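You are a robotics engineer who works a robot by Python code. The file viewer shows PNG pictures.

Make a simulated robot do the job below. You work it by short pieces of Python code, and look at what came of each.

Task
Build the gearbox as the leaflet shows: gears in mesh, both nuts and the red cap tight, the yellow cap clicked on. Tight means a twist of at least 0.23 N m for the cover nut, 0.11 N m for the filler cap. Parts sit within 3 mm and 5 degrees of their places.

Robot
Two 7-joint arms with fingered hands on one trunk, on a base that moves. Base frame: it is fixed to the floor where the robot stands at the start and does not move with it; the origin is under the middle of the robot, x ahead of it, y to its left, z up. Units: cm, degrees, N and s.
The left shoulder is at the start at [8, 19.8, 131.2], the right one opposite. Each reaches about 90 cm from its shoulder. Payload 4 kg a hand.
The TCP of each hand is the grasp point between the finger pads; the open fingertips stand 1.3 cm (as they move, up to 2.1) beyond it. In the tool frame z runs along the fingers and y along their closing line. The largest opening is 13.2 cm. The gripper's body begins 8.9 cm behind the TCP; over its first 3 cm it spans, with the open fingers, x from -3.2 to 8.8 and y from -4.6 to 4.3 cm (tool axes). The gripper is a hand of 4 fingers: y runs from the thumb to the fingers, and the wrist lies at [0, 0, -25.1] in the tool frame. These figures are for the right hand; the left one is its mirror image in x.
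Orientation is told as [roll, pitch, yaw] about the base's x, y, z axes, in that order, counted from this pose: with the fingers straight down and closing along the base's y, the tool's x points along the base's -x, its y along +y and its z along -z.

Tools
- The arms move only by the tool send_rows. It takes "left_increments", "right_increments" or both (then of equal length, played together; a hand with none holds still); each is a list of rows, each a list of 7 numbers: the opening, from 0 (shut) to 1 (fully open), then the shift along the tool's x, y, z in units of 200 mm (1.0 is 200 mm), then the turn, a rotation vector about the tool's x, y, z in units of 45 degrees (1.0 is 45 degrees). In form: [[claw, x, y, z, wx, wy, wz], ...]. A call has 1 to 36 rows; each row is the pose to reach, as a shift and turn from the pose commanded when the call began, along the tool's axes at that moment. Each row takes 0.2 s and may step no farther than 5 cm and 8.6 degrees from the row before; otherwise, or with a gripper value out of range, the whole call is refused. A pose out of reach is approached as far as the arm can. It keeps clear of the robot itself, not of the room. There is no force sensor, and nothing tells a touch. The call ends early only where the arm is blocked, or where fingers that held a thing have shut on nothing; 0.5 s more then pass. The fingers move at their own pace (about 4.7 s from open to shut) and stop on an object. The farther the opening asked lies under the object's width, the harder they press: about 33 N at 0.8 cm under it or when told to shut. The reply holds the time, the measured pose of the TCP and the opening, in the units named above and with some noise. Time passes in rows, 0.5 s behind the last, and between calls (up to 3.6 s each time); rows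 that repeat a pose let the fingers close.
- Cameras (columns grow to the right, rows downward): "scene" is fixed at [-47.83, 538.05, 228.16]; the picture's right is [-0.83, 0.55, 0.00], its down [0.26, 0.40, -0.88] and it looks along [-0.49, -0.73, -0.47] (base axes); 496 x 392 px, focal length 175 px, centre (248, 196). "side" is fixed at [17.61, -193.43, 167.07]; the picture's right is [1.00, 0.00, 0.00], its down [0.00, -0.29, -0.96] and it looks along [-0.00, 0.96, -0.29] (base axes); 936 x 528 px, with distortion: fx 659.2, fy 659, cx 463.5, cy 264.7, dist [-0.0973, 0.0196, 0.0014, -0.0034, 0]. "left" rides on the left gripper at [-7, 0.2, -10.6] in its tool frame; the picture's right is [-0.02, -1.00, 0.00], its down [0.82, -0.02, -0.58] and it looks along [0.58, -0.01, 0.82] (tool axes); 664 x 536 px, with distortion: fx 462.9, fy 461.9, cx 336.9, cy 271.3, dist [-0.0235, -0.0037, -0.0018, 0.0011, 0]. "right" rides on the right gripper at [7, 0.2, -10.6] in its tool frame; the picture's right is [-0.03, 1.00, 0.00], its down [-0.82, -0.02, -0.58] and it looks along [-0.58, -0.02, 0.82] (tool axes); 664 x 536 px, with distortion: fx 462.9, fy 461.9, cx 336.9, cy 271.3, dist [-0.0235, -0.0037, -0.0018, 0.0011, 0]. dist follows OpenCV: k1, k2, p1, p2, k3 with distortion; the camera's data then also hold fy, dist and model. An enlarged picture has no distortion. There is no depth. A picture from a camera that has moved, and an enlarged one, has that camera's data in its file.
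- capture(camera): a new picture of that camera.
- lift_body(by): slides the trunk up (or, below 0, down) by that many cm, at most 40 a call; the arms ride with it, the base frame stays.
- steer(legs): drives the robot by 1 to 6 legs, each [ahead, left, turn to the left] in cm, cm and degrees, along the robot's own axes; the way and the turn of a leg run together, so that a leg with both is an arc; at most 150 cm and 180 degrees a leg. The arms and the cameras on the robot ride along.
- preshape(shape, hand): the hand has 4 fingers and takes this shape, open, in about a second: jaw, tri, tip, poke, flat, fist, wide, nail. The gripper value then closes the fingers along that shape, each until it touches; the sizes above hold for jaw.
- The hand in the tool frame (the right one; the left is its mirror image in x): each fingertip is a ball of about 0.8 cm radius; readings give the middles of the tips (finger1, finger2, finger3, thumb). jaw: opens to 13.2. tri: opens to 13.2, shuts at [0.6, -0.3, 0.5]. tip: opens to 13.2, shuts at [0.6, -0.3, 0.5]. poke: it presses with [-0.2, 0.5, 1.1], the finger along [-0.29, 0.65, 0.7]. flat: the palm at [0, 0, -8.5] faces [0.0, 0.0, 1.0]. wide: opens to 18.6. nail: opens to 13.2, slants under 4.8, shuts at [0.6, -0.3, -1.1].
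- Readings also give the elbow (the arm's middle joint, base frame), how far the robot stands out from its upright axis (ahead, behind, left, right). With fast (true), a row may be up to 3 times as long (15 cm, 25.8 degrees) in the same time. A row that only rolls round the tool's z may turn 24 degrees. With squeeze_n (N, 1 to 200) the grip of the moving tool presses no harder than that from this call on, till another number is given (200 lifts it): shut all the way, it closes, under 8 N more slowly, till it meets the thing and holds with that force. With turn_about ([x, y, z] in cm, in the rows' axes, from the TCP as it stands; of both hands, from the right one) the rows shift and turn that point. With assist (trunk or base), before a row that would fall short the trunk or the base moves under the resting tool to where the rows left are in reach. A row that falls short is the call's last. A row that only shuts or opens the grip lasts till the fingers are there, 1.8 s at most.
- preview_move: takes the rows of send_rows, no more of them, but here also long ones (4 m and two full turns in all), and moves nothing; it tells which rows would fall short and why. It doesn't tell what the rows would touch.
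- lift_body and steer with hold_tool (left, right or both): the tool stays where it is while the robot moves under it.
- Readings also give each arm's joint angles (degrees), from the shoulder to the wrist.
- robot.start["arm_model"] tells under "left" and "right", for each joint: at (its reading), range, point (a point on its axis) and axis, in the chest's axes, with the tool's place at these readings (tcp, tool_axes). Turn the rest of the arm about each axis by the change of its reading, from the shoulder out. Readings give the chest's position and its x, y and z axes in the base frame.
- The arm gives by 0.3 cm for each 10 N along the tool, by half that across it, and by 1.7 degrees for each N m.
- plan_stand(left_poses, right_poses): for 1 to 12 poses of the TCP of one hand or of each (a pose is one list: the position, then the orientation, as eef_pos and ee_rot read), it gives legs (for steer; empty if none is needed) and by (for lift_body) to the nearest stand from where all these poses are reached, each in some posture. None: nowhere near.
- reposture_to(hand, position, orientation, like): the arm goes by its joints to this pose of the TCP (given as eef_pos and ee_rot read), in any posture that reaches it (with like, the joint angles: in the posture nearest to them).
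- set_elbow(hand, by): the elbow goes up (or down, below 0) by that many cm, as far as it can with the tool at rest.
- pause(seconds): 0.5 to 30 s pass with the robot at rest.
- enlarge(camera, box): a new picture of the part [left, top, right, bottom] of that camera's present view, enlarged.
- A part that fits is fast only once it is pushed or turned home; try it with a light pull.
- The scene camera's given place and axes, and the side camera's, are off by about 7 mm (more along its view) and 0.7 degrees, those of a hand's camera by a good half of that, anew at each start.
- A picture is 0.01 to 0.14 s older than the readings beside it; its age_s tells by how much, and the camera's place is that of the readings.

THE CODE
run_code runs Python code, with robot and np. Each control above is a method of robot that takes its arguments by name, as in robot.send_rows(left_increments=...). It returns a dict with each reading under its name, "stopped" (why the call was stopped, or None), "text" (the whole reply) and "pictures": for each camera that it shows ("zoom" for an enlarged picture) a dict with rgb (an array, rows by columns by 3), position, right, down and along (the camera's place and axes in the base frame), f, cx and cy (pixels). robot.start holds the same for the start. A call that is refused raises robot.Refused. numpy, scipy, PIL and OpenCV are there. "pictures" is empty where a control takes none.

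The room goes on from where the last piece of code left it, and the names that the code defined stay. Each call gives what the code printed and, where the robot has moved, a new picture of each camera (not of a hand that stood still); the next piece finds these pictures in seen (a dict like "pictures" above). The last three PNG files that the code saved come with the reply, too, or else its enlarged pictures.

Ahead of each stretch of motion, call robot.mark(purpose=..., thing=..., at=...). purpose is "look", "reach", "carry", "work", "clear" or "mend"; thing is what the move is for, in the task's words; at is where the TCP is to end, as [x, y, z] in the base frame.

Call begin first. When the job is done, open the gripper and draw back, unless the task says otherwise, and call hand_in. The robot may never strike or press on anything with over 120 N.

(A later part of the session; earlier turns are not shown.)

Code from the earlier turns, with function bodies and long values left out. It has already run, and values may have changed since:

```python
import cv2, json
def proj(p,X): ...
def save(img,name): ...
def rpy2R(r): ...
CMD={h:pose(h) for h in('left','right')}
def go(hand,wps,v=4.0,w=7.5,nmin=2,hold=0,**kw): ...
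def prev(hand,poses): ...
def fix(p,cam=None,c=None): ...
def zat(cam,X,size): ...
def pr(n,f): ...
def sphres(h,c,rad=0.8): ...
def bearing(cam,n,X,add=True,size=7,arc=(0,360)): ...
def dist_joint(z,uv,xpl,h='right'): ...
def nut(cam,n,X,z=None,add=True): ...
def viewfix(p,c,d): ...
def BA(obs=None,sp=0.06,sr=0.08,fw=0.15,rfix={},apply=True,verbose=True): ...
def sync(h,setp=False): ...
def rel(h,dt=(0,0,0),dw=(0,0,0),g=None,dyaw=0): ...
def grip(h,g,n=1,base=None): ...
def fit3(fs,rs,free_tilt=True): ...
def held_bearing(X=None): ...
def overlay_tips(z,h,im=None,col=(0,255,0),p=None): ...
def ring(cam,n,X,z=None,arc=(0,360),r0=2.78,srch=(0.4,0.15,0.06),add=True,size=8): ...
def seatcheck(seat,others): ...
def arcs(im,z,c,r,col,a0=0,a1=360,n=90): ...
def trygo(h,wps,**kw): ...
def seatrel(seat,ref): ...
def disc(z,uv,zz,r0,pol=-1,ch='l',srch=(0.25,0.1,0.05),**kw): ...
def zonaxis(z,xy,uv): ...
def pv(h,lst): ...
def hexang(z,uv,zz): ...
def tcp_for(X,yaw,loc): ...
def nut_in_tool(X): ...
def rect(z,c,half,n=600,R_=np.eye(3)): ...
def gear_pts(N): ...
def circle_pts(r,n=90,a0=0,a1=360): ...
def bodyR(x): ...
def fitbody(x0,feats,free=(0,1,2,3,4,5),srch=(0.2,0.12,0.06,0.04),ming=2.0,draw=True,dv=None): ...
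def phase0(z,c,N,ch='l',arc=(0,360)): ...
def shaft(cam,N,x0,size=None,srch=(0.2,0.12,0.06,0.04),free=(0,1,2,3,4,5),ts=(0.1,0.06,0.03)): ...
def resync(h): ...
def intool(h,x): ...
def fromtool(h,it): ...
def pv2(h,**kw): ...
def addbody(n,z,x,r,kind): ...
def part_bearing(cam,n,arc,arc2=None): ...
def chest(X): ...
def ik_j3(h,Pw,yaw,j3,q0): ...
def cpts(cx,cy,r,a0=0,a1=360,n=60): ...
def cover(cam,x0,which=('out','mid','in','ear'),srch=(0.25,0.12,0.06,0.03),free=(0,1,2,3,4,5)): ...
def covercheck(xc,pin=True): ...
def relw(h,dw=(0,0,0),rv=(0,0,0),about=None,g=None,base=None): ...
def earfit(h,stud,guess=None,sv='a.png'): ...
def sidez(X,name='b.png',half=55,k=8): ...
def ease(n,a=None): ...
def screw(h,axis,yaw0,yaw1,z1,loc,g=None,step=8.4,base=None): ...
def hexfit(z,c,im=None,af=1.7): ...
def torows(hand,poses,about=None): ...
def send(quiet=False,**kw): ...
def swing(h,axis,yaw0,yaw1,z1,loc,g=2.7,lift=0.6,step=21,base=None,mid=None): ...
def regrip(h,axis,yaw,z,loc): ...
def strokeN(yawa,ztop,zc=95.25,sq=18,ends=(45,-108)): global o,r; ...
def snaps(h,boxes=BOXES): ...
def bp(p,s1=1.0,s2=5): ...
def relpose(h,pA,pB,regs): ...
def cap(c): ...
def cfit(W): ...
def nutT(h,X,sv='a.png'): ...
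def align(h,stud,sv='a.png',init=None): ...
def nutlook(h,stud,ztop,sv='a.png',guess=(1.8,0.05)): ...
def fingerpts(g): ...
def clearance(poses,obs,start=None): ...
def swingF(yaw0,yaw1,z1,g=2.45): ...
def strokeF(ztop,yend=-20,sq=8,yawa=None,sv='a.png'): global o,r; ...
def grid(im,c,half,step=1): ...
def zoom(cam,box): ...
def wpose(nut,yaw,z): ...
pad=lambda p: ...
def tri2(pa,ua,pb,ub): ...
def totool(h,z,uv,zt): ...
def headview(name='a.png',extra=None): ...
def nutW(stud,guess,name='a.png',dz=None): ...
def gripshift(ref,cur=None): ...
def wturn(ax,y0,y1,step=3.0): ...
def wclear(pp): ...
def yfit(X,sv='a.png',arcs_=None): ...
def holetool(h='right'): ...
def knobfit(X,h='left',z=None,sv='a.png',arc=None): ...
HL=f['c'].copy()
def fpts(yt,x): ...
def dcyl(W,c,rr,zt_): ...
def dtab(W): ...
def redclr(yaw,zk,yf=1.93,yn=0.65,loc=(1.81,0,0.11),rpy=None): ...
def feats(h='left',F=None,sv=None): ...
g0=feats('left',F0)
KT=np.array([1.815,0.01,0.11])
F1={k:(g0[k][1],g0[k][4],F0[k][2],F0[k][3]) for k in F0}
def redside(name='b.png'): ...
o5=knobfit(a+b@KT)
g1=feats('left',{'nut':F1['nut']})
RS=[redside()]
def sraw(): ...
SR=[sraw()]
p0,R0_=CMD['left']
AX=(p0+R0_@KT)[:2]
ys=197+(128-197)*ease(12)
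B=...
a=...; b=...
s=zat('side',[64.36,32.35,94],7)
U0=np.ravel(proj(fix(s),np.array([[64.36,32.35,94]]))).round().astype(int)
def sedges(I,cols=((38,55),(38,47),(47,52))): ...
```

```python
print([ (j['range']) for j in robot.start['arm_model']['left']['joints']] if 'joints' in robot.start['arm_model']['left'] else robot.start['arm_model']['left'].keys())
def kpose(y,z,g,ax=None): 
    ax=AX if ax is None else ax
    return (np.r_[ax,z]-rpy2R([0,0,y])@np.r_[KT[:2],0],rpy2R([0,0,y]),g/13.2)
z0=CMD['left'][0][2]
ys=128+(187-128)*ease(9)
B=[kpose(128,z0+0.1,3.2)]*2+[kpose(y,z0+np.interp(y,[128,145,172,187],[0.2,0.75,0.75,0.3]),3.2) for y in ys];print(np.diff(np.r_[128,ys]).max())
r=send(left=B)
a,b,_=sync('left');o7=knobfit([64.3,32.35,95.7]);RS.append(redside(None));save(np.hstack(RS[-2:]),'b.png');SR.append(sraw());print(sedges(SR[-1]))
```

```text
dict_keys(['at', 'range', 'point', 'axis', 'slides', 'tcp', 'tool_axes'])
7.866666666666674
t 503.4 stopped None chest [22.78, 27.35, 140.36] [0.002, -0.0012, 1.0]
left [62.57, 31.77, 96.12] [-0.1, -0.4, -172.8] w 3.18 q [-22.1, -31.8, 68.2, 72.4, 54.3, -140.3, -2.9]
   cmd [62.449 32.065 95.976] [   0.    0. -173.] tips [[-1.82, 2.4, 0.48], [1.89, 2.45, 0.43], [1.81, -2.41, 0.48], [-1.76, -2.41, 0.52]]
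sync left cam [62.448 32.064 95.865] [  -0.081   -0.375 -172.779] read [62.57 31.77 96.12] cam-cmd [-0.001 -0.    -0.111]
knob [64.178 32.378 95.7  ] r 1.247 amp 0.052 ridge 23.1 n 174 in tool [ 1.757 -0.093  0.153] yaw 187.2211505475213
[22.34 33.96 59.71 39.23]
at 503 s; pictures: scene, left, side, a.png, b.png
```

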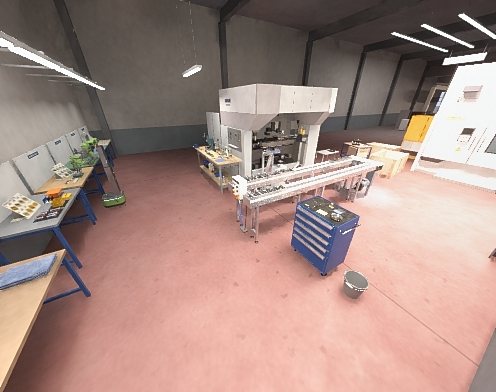

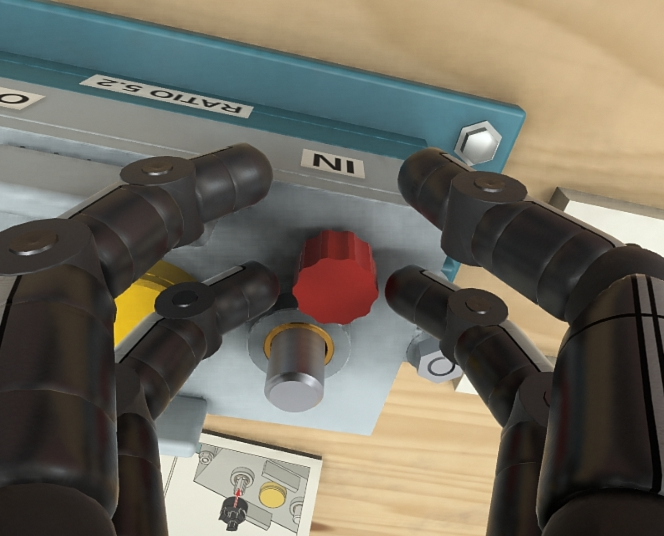

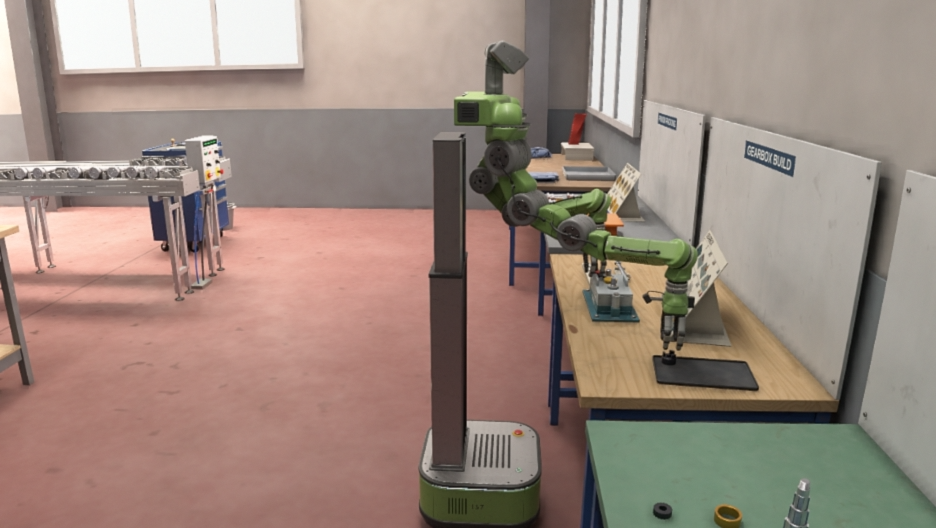

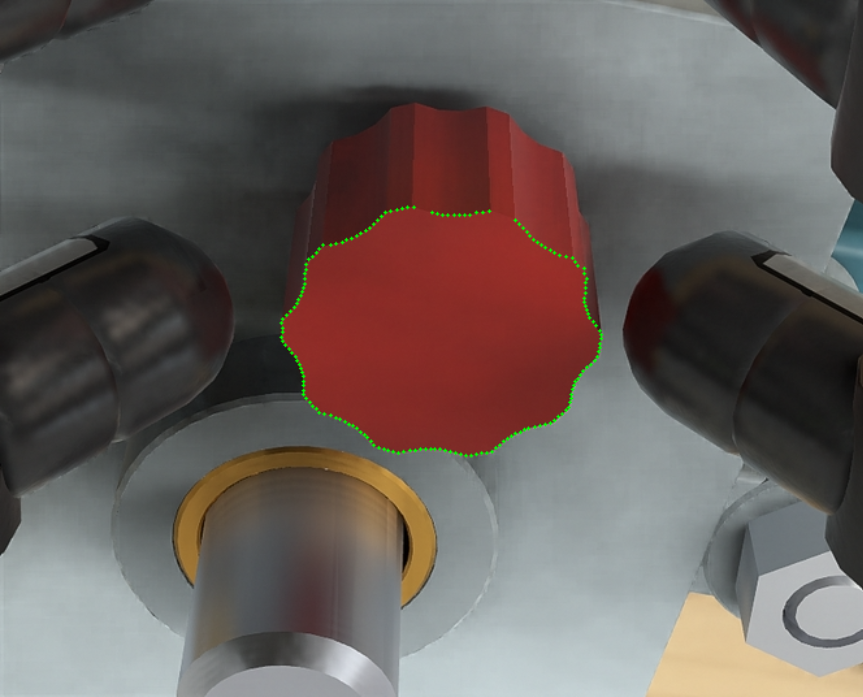

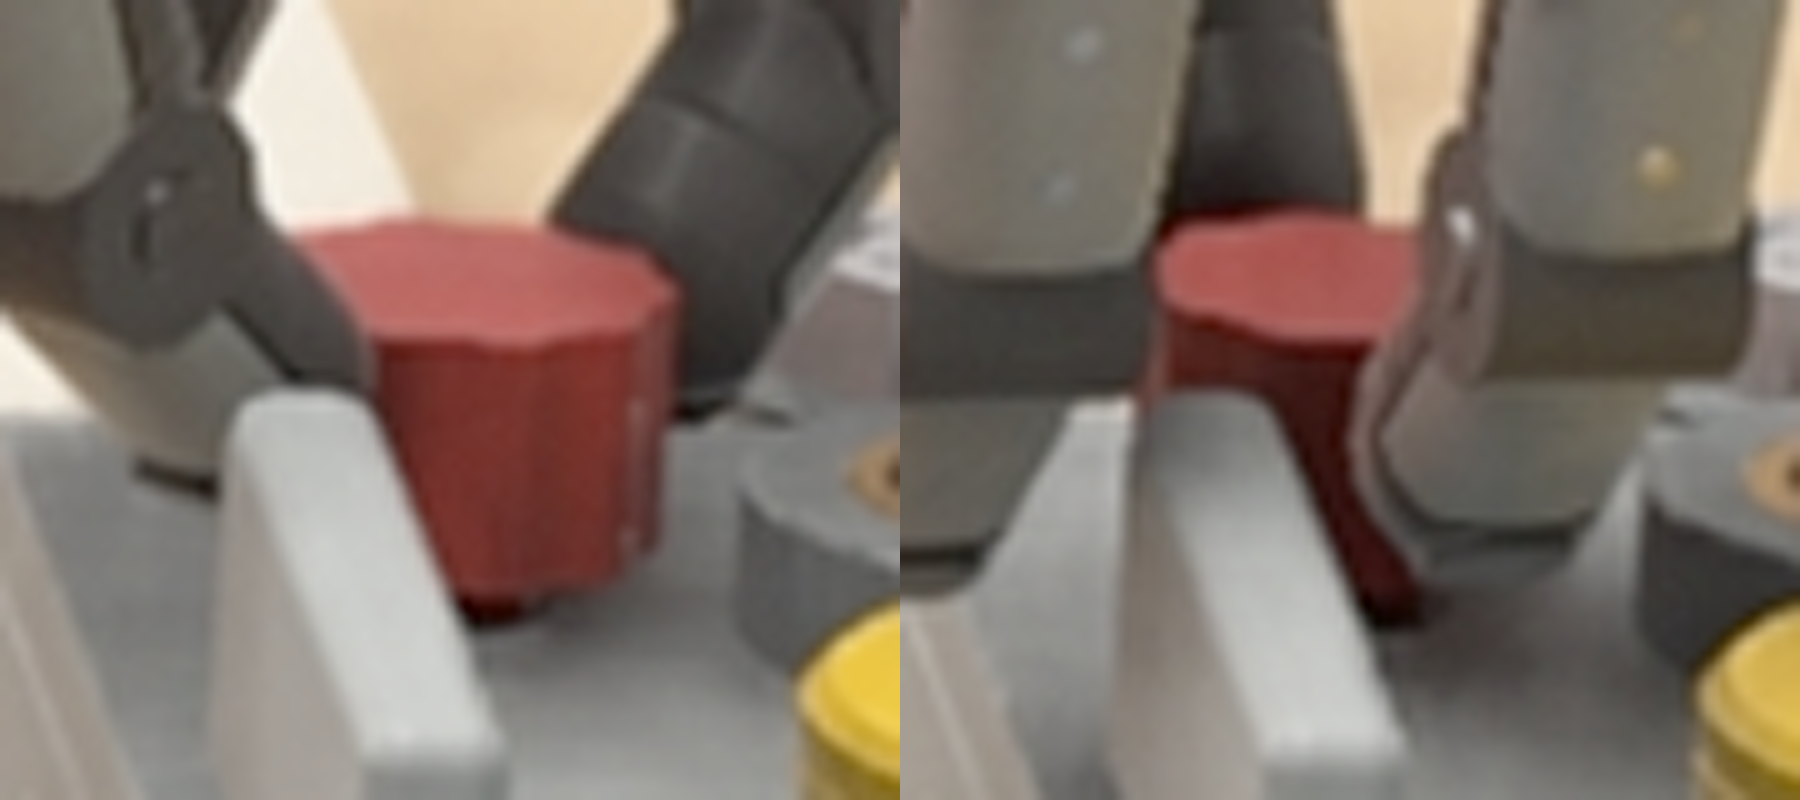

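```python
print(robot.start['arm_model']['left']['range'])
p0,R0_=CMD['left'];AX=(p0+R0_@np.array([1.81,-0.08,0]))[:2];z0=p0[2];print(AX)
ys=187+(118-187)*ease(11)
B=[kpose(187,z0,2.9)]+[kpose(187,z0,0)]*2+[kpose(187,z0-0.15,0)]+[kpose(y,z0-0.15,0) for y in ys];print(np.diff(np.r_[187,ys]).min())
r=send(left=B)
a,b,_=sync('left');o8=knobfit([64.3,32.35,95.7]);RS.append(redside(None));save(np.hstack([RS[1],RS[-1]]),'b.png');SR.append(sraw());print(sedges(SR[1]),sedges(SR[-1]))
```

```text
[[-107.0, 107.0], [-66.0, 124.0], [-26.0, 95.0], [2.0, 147.0], [-164.0, 164.0], [-164.0, 164.0], [-172.0, 172.0]]
[64.236 32.365]
-7.26315789473685
t 508.1 stopped None chest [22.84, 27.36, 140.2] [0.0022, -0.001, 1.0]
left [63.57, 33.87, 95.85] [0.3, 0.1, 118.2] w 0.74 q [-18.1, -24.8, 55.1, 83.0, 61.7, -149.5, -68.4]
   cmd [63.393 33.972 95.826] [  0.   0. 118.] tips [[-1.85, 0.76, 0.4], [1.8, 1.93, 0.5], [1.76, -1.87, 0.48], [-1.84, -0.61, 0.56]]
sync left cam [63.473 33.979 95.811] [  0.437   0.018 118.276] read [63.57 33.87 95.85] cam-cmd [ 0.08   0.007 -0.015]
knob [64.287 32.319 95.7  ] r 1.252 amp 0.052 ridge 29.1 n 153 in tool [1.854 0.065 0.111] yaw 118.30413972509957
[22.22 33.85 59.8  39.12] [22.74 34.41 59.97 39.14]
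at 509 s; pictures: scene, left, side, a.png, b.png
```

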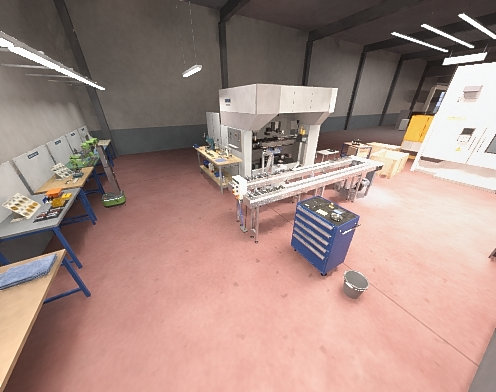

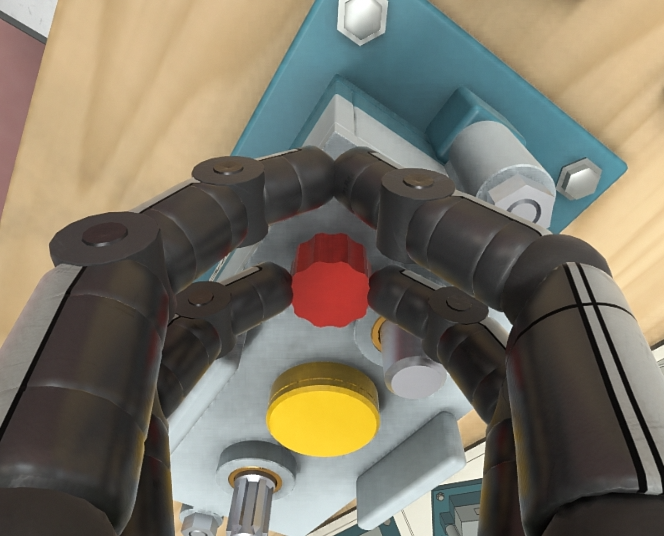

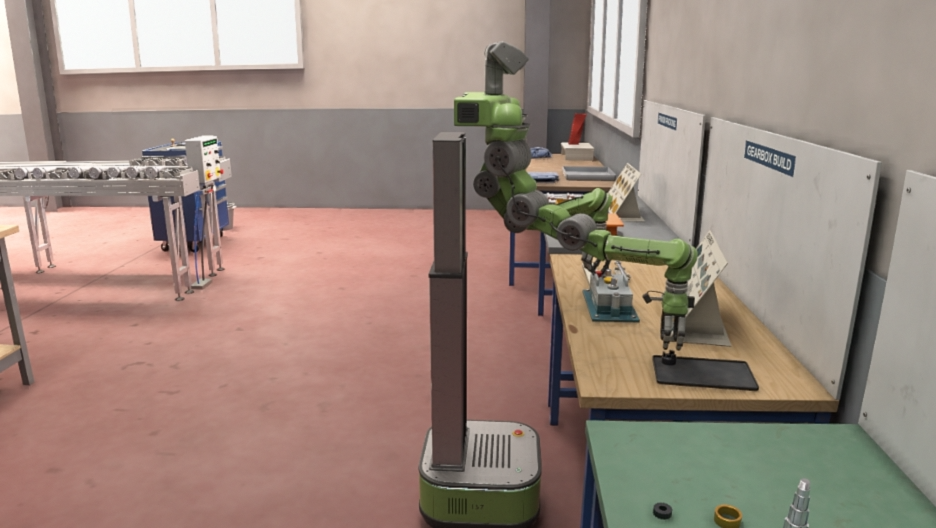

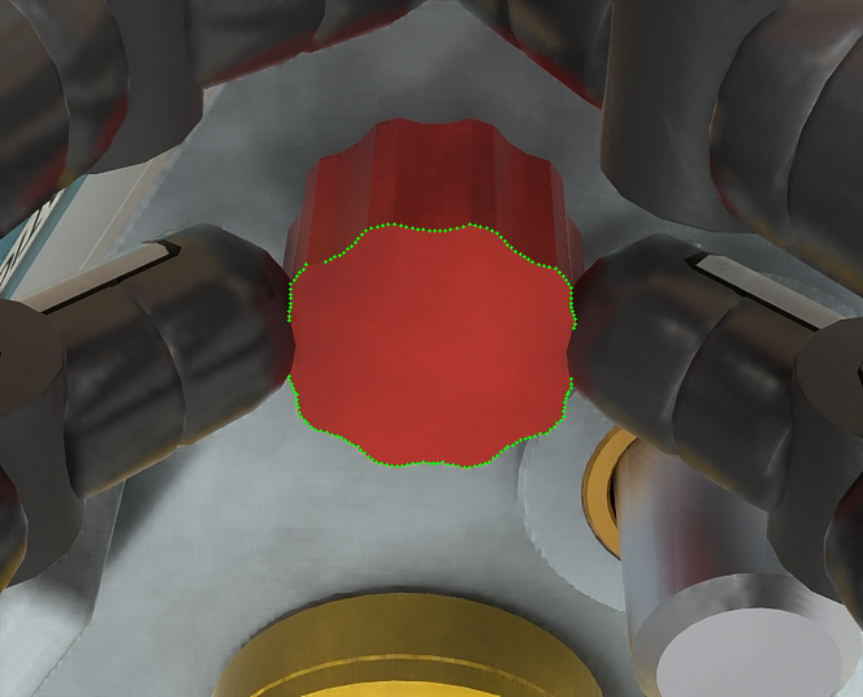

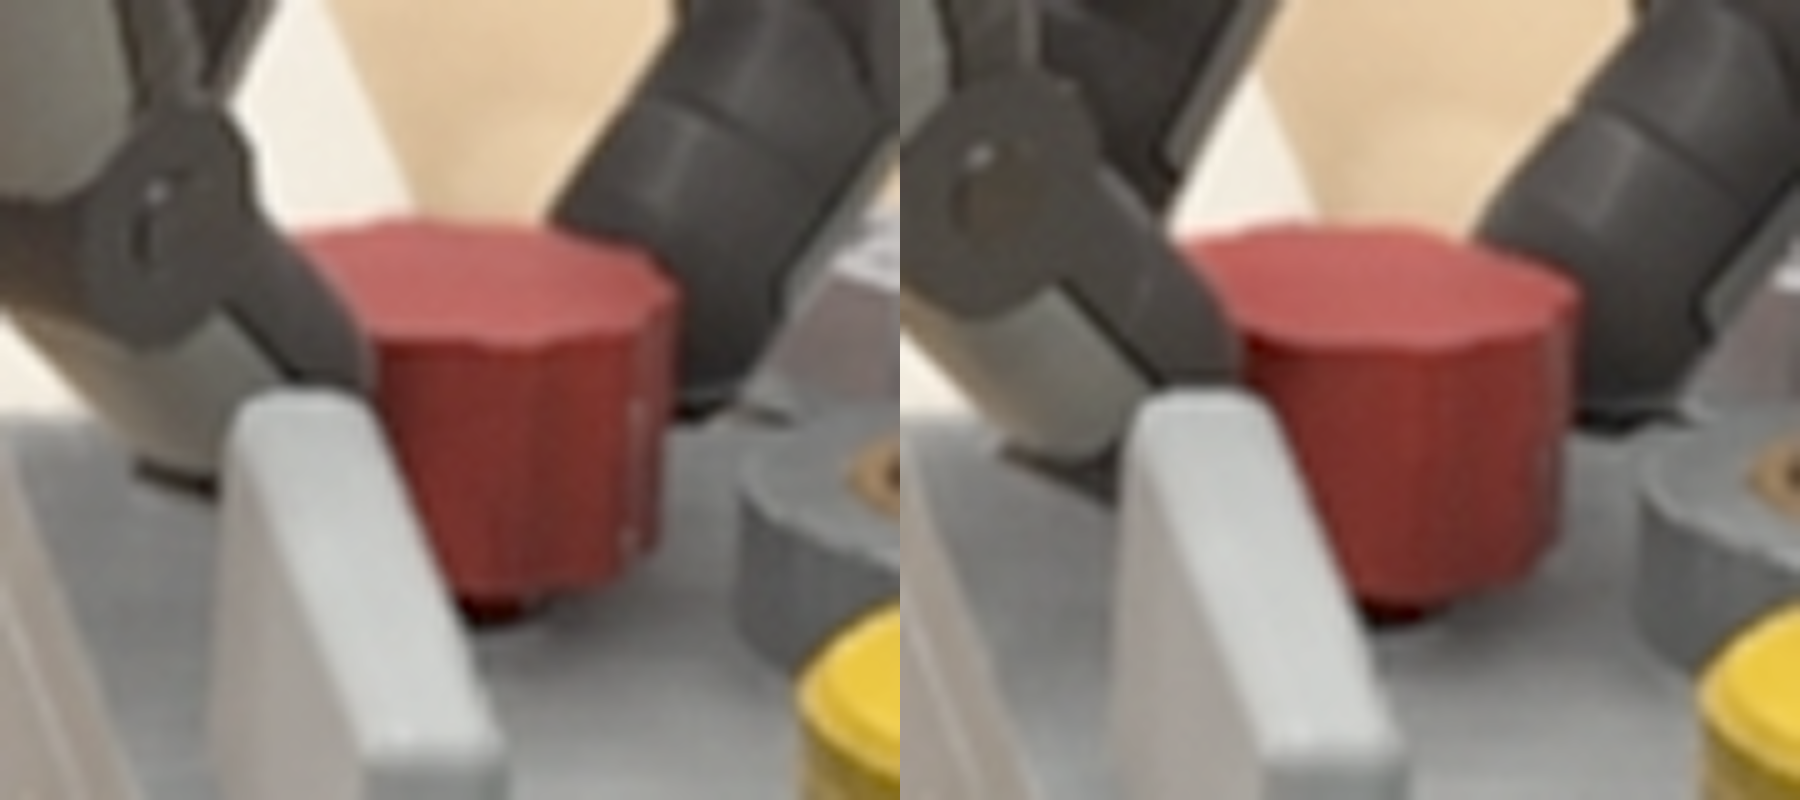

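```python
WB=np.array([1.8,4.8,0.5])
def bpose(x,y,zb,ax=None,yaw=90):
    ax=AX if ax is None else ax
    return (tcp_for([ax[0]+x,ax[1]+y,zb],yaw,WB),rpy2R([0,0,yaw]),8/13.2)
p0,R0_=CMD['left']
A=[(p0+[0,0,0.1],R0_,3.1/13.2)]*2+[(p0+[0,0,1.0],R0_,3.1/13.2),(p0+[0,0,2.4],R0_,3.1/13.2)]
T=bpose(-2.3,-1.5,95.3)[0];Tu=T+[0,0,2.9];Pu=p0+[0,0,2.9]
for u in ease(8): A.append((Pu*(1-u)+Tu*u,rpy2R([0,0,118-28*u]),8/13.2))
A+=[(T+[0,0,dz],rpy2R([0,0,90]),8/13.2) for dz in (2.6,2.0,1.3,0.6,0.15,0)]
robot.mark(purpose='work',thing='red cap',at=[float(x) for x in T])
prev('left',A)
r=send(left=A,squeeze_n=20)
a,b,_=sync('left');o9=knobfit([64.3,32.35,95.65]);RS.append(redside())
```

```text
18 rows every row is in reach
left fingertips at the last pose, as now bent (base frame): [[66.1, 34.4, 95.5], [64.9, 30.8, 95.4], [68.6, 30.8, 95.4], [67.4, 34.4, 95.4]]
t 513.2 stopped None chest [22.87, 27.39, 140.97] [0.0023, -0.0012, 1.0]
left [66.82, 32.5, 95.94] [0.4, 0.2, 90.3] w 7.9 q [-18.3, -17.6, 54.5, 73.9, 57.4, -144.2, -100.6]
   cmd [66.736 32.665 95.8  ] [ 0.  0. 90.] tips [[-1.82, 4.75, 0.62], [1.83, 4.81, 0.5], [1.73, -4.73, 0.49], [-1.74, -4.7, 0.63]]
sync left cam [66.748 32.581 95.922] [ 0.612  0.107 90.175] read [66.82 32.5  95.94] cam-cmd [ 0.012 -0.084  0.122]
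knob [64.274 32.3   95.65 ] r 1.262 amp 0.053 ridge 29.0 n 180 in tool [0.272 2.472 0.298] yaw 90.17529835115224
at 513 s; pictures: scene, left, side, a.png, b.png
```

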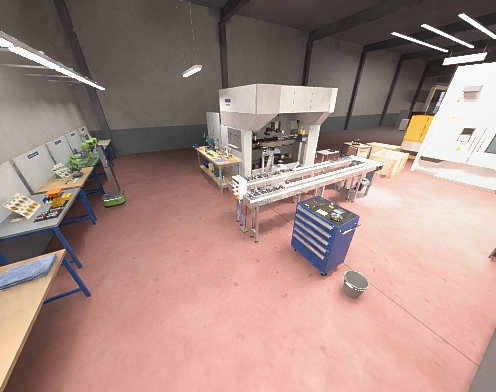

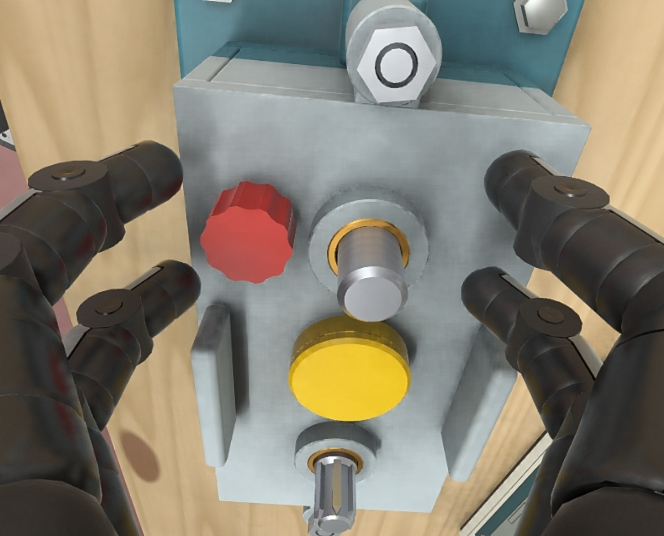

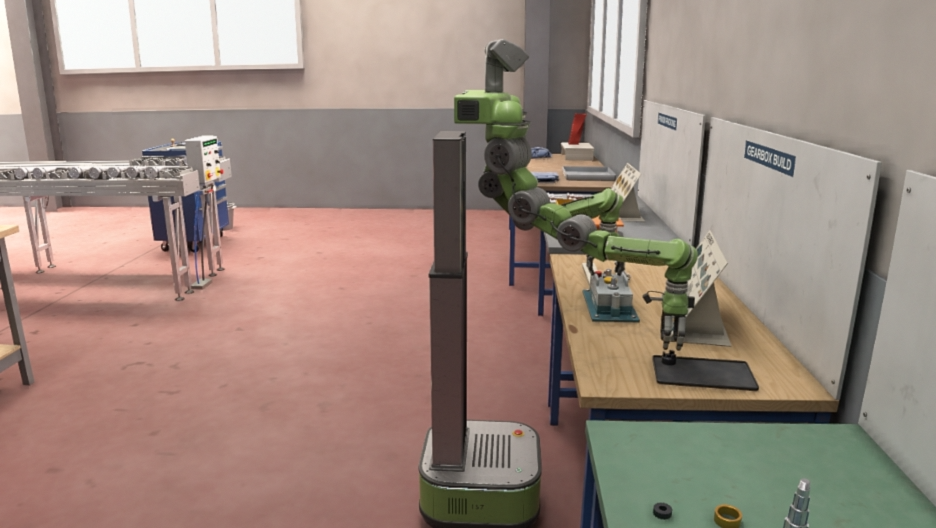

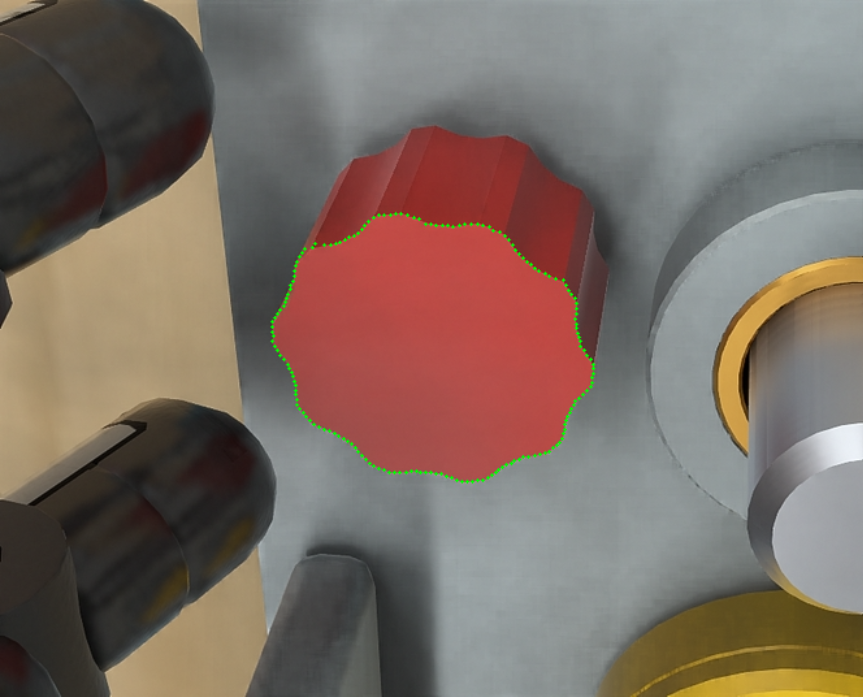

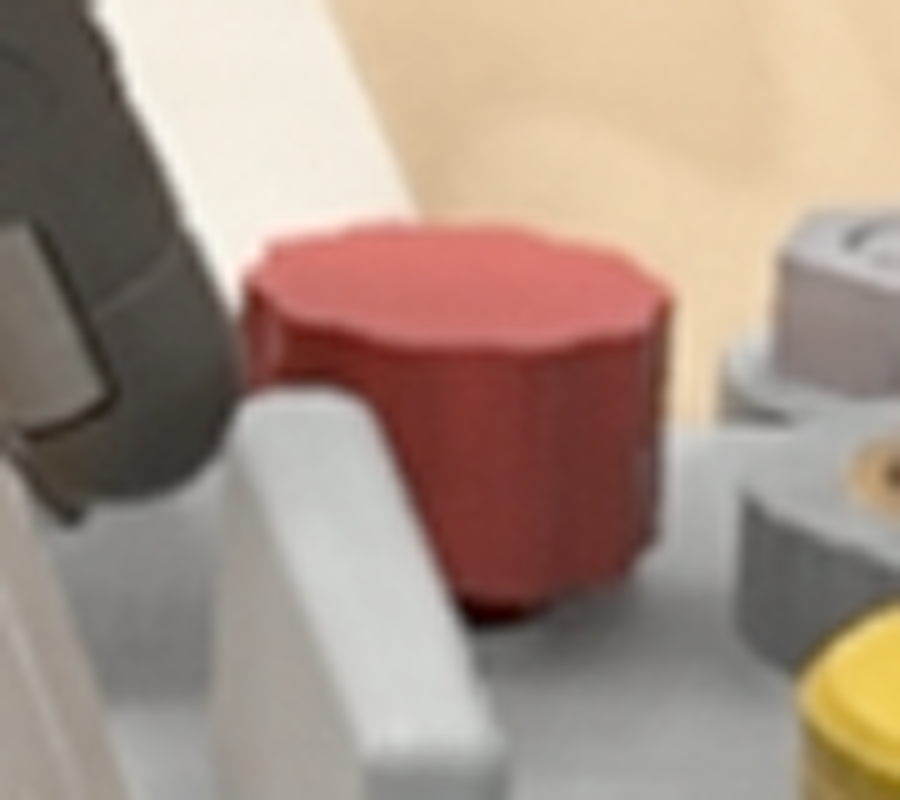

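```python
SR.append(sraw());print(sedges(SR[-1]))
p0,R0_=CMD['left'];K=p0+R0_@np.array([0.21,2.45,0.2]);AX=K[:2];print(K);zb=K[2]-0.72
def stroke(rad=1.85):
    pts=[(-1.55,-1.62)]+[(rad*np.cos(t),rad*np.sin(t)) for t in np.radians(np.linspace(236,100,10))]+[(-0.45,2.5),(-1.8,2.2),(-2.8,0.6),(-2.75,-0.9),(-2.25,-1.6)]
    return [bpose(x,y,zb) for x,y in pts]
r=send(left=[bpose(-2.2,-1.6,zb)]+stroke())
o10=knobfit([64.3,32.35,95.6]);RS.append(redside(None));save(np.hstack(RS[-2:]),'b.png');SR.append(sraw());print(sedges(SR[-1]))
```

```text
[22.75 34.47 59.97 39.1 ]
[64.286 32.455 95.6  ]
t 517.1 stopped None chest [22.87, 27.4, 140.97] [0.0022, -0.0011, 1.0]
left [67.01, 32.4, 95.59] [0.1, 0.1, 90.2] w 8.05 q [-18.3, -17.4, 54.0, 73.6, 55.8, -142.2, -102.1]
   cmd [66.836 32.655 95.38 ] [ 0.  0. 90.] tips [[-1.82, 4.75, 0.62], [1.83, 4.81, 0.5], [1.73, -4.73, 0.49], [-1.74, -4.7, 0.63]]
knob [64.262 32.127 95.6  ] r 1.28 amp 0.054 ridge 28.9 n 180 in tool [ 0.288  2.704 -0.096] yaw 90.18782821702561
[22.74 34.43 59.97 39.09]
at 517 s; pictures: scene, left, side, a.png, b.png
```

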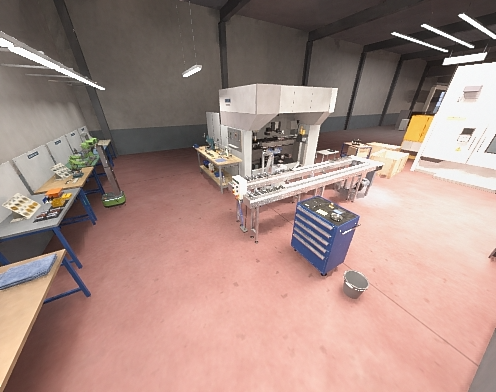

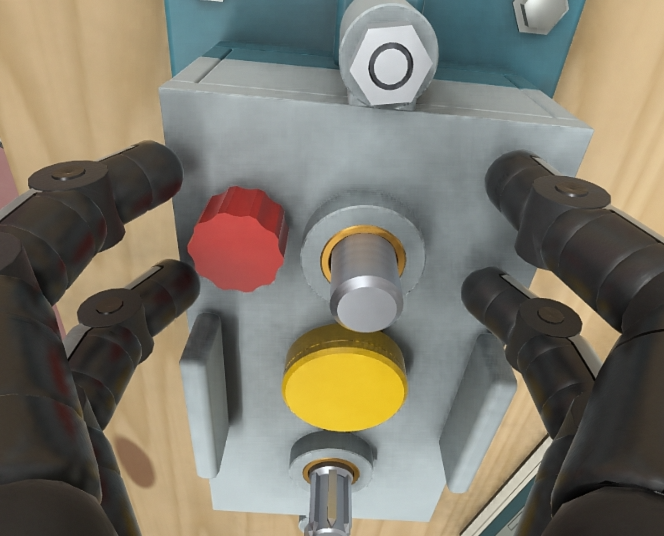

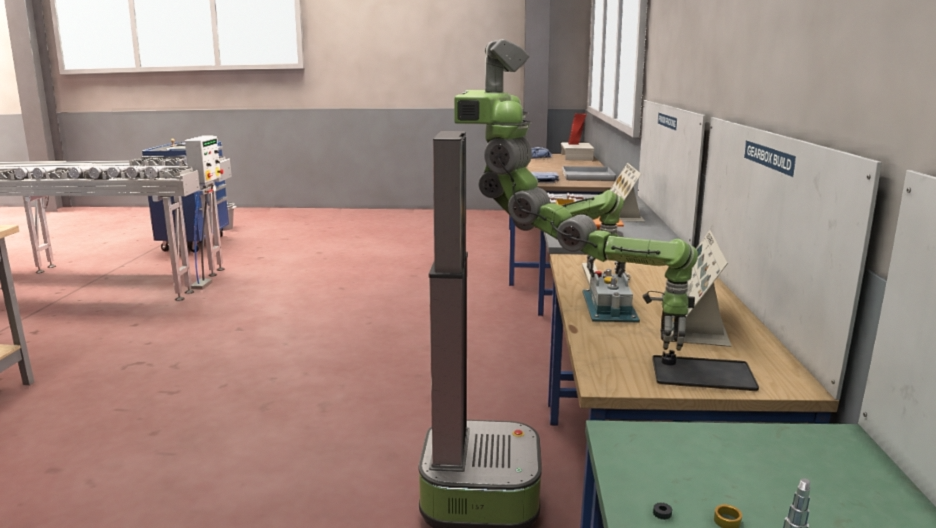

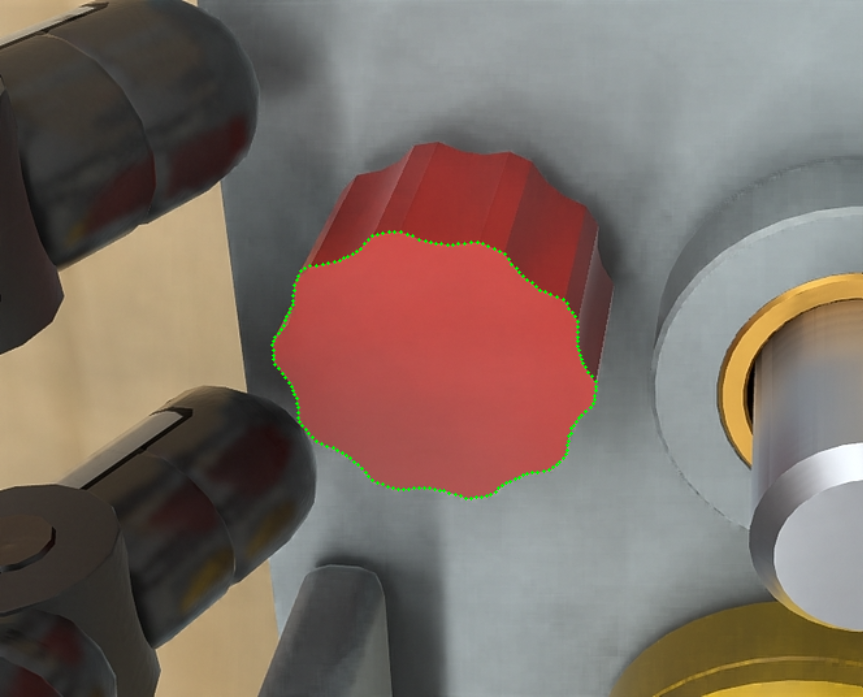

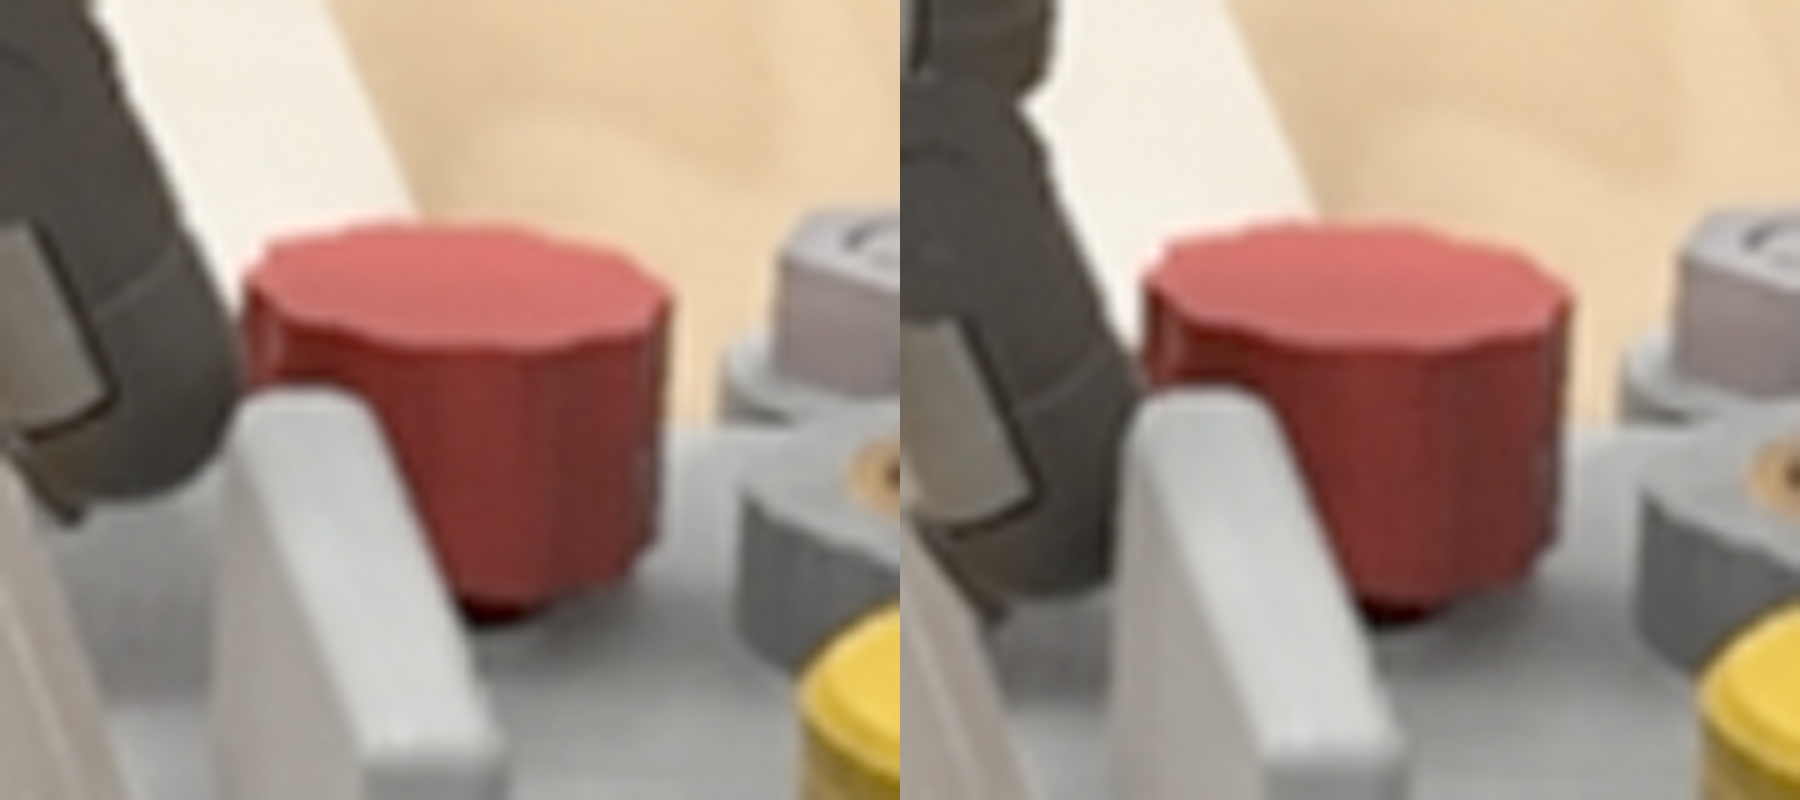

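```python
def arcp(t0,t1,n,rx,ry=1.75): return [bpose(rx*np.cos(t),ry*np.sin(t),zb) for t in np.radians(np.linspace(t0,t1,n))]
r=send(left=[bpose(-1.55,-1.6,zb)]+arcp(236,176,5,1.4,1.65))
o11=knobfit([64.3,32.3,95.7]);SR.append(sraw());print(sedges(SR[-1]))
```

```text
t 518.7 stopped None chest [22.7, 27.45, 140.99] [0.0016, -0.0014, 1.0]
left [67.61, 34.23, 95.39] [0.1, 0.2, 90.2] w 8.13 q [-15.3, -17.2, 53.6, 73.7, 56.0, -142.3, -105.0]
   cmd [67.69 34.37 95.38] [ 0.  0. 90.] tips [[-1.82, 4.75, 0.62], [1.69, 5.12, 0.49], [1.73, -4.73, 0.49], [-1.74, -4.7, 0.63]]
knob [64.376 32.368 95.7  ] r 1.255 amp 0.052 ridge 28.6 n 137 in tool [ 1.905  3.298 -0.251] yaw 90.29181494258337
[22.91 34.69 60.15 39.1 ]
at 519 s; pictures: scene, left, side, a.png
```

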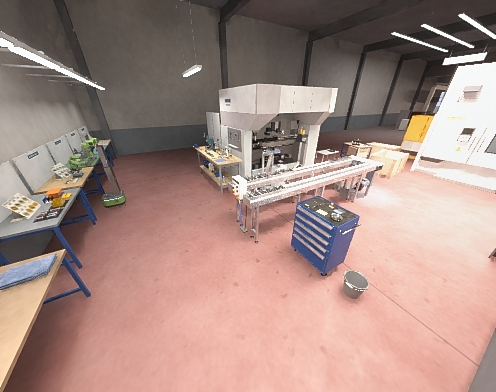

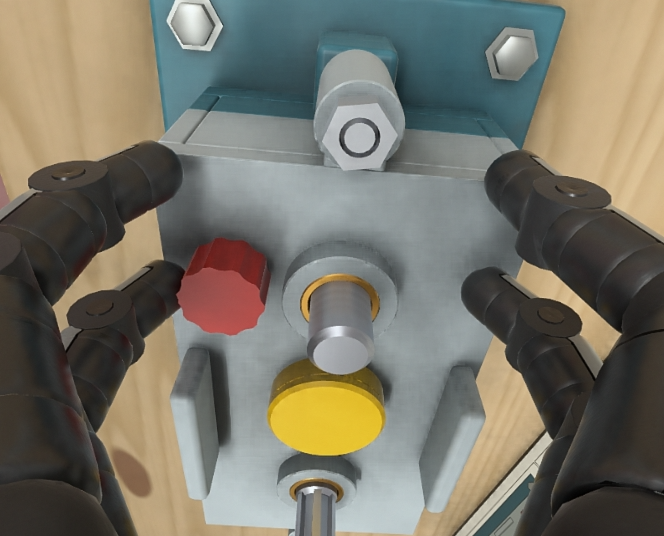

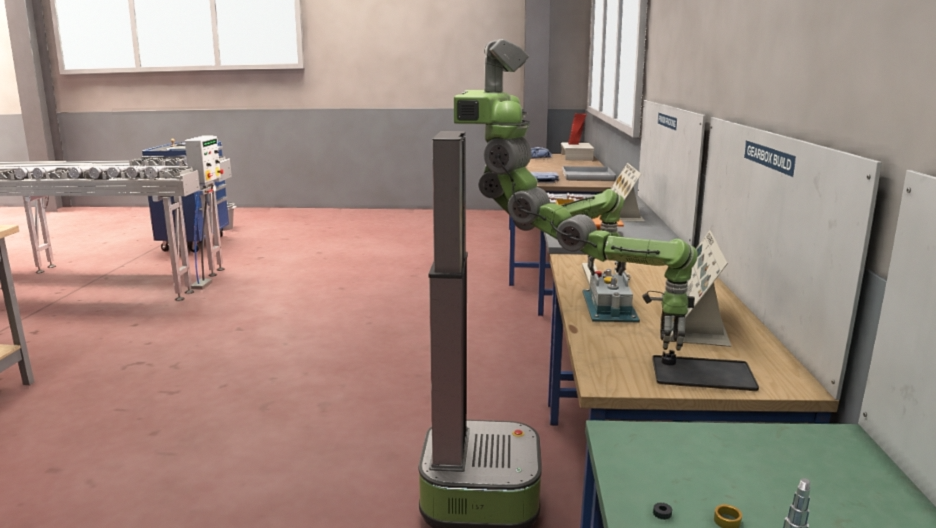

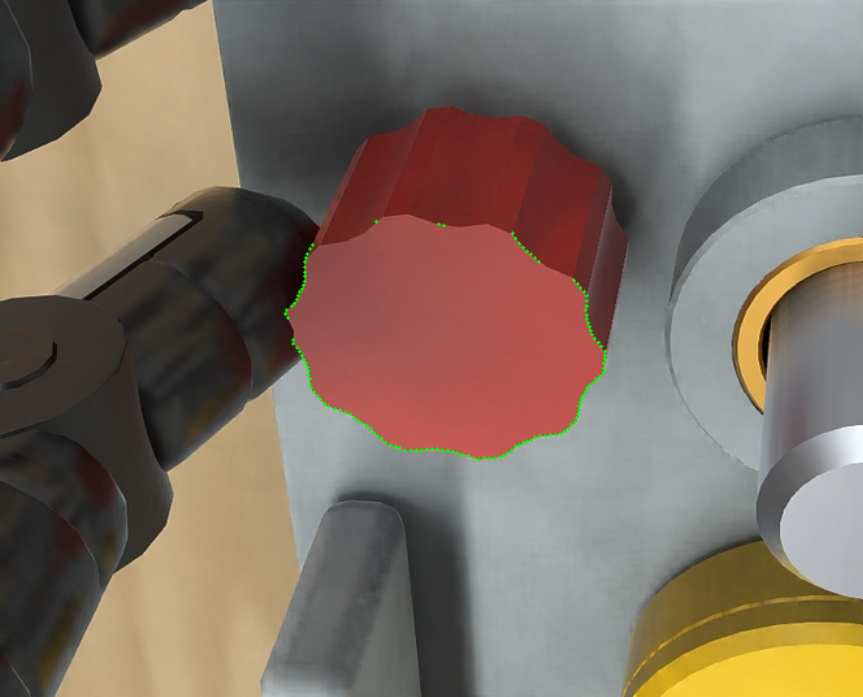

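```python
BACK=[(-0.45,2.4),(-1.7,2.1),(-2.6,0.6),(-2.55,-0.9),(-1.9,-1.6)]
r=send(left=arcp(161,100,5,1.3,1.4)+[bpose(x,y,zb) for x,y in BACK])
o12=knobfit([64.3,32.3,95.7]);SR.append(sraw());print(sedges(SR[-1]));RS.append(redside(None));save(np.hstack(RS[-2:]),'b.png')
```

```text
t 521.2 stopped None chest [22.75, 27.47, 140.98] [0.0026, -0.0013, 1.0]
left [67.24, 32.62, 95.44] [0.1, 0.1, 90.2] w 7.97 q [-17.9, -17.4, 54.5, 72.7, 55.4, -141.7, -102.9]
   cmd [67.186 32.655 95.38 ] [ 0.  0. 90.] tips [[-1.82, 4.75, 0.62], [1.81, 4.73, 0.58], [1.73, -4.73, 0.49], [-1.77, -4.81, 0.63]]
knob [64.272 32.472 95.7  ] r 1.242 amp 0.053 ridge 15.9 n 180 in tool [ 0.192  2.923 -0.377] yaw 90.05018416710544
[23.72 34.93 60.68 39.15]
at 521 s; pictures: scene, left, side, a.png, b.png
```

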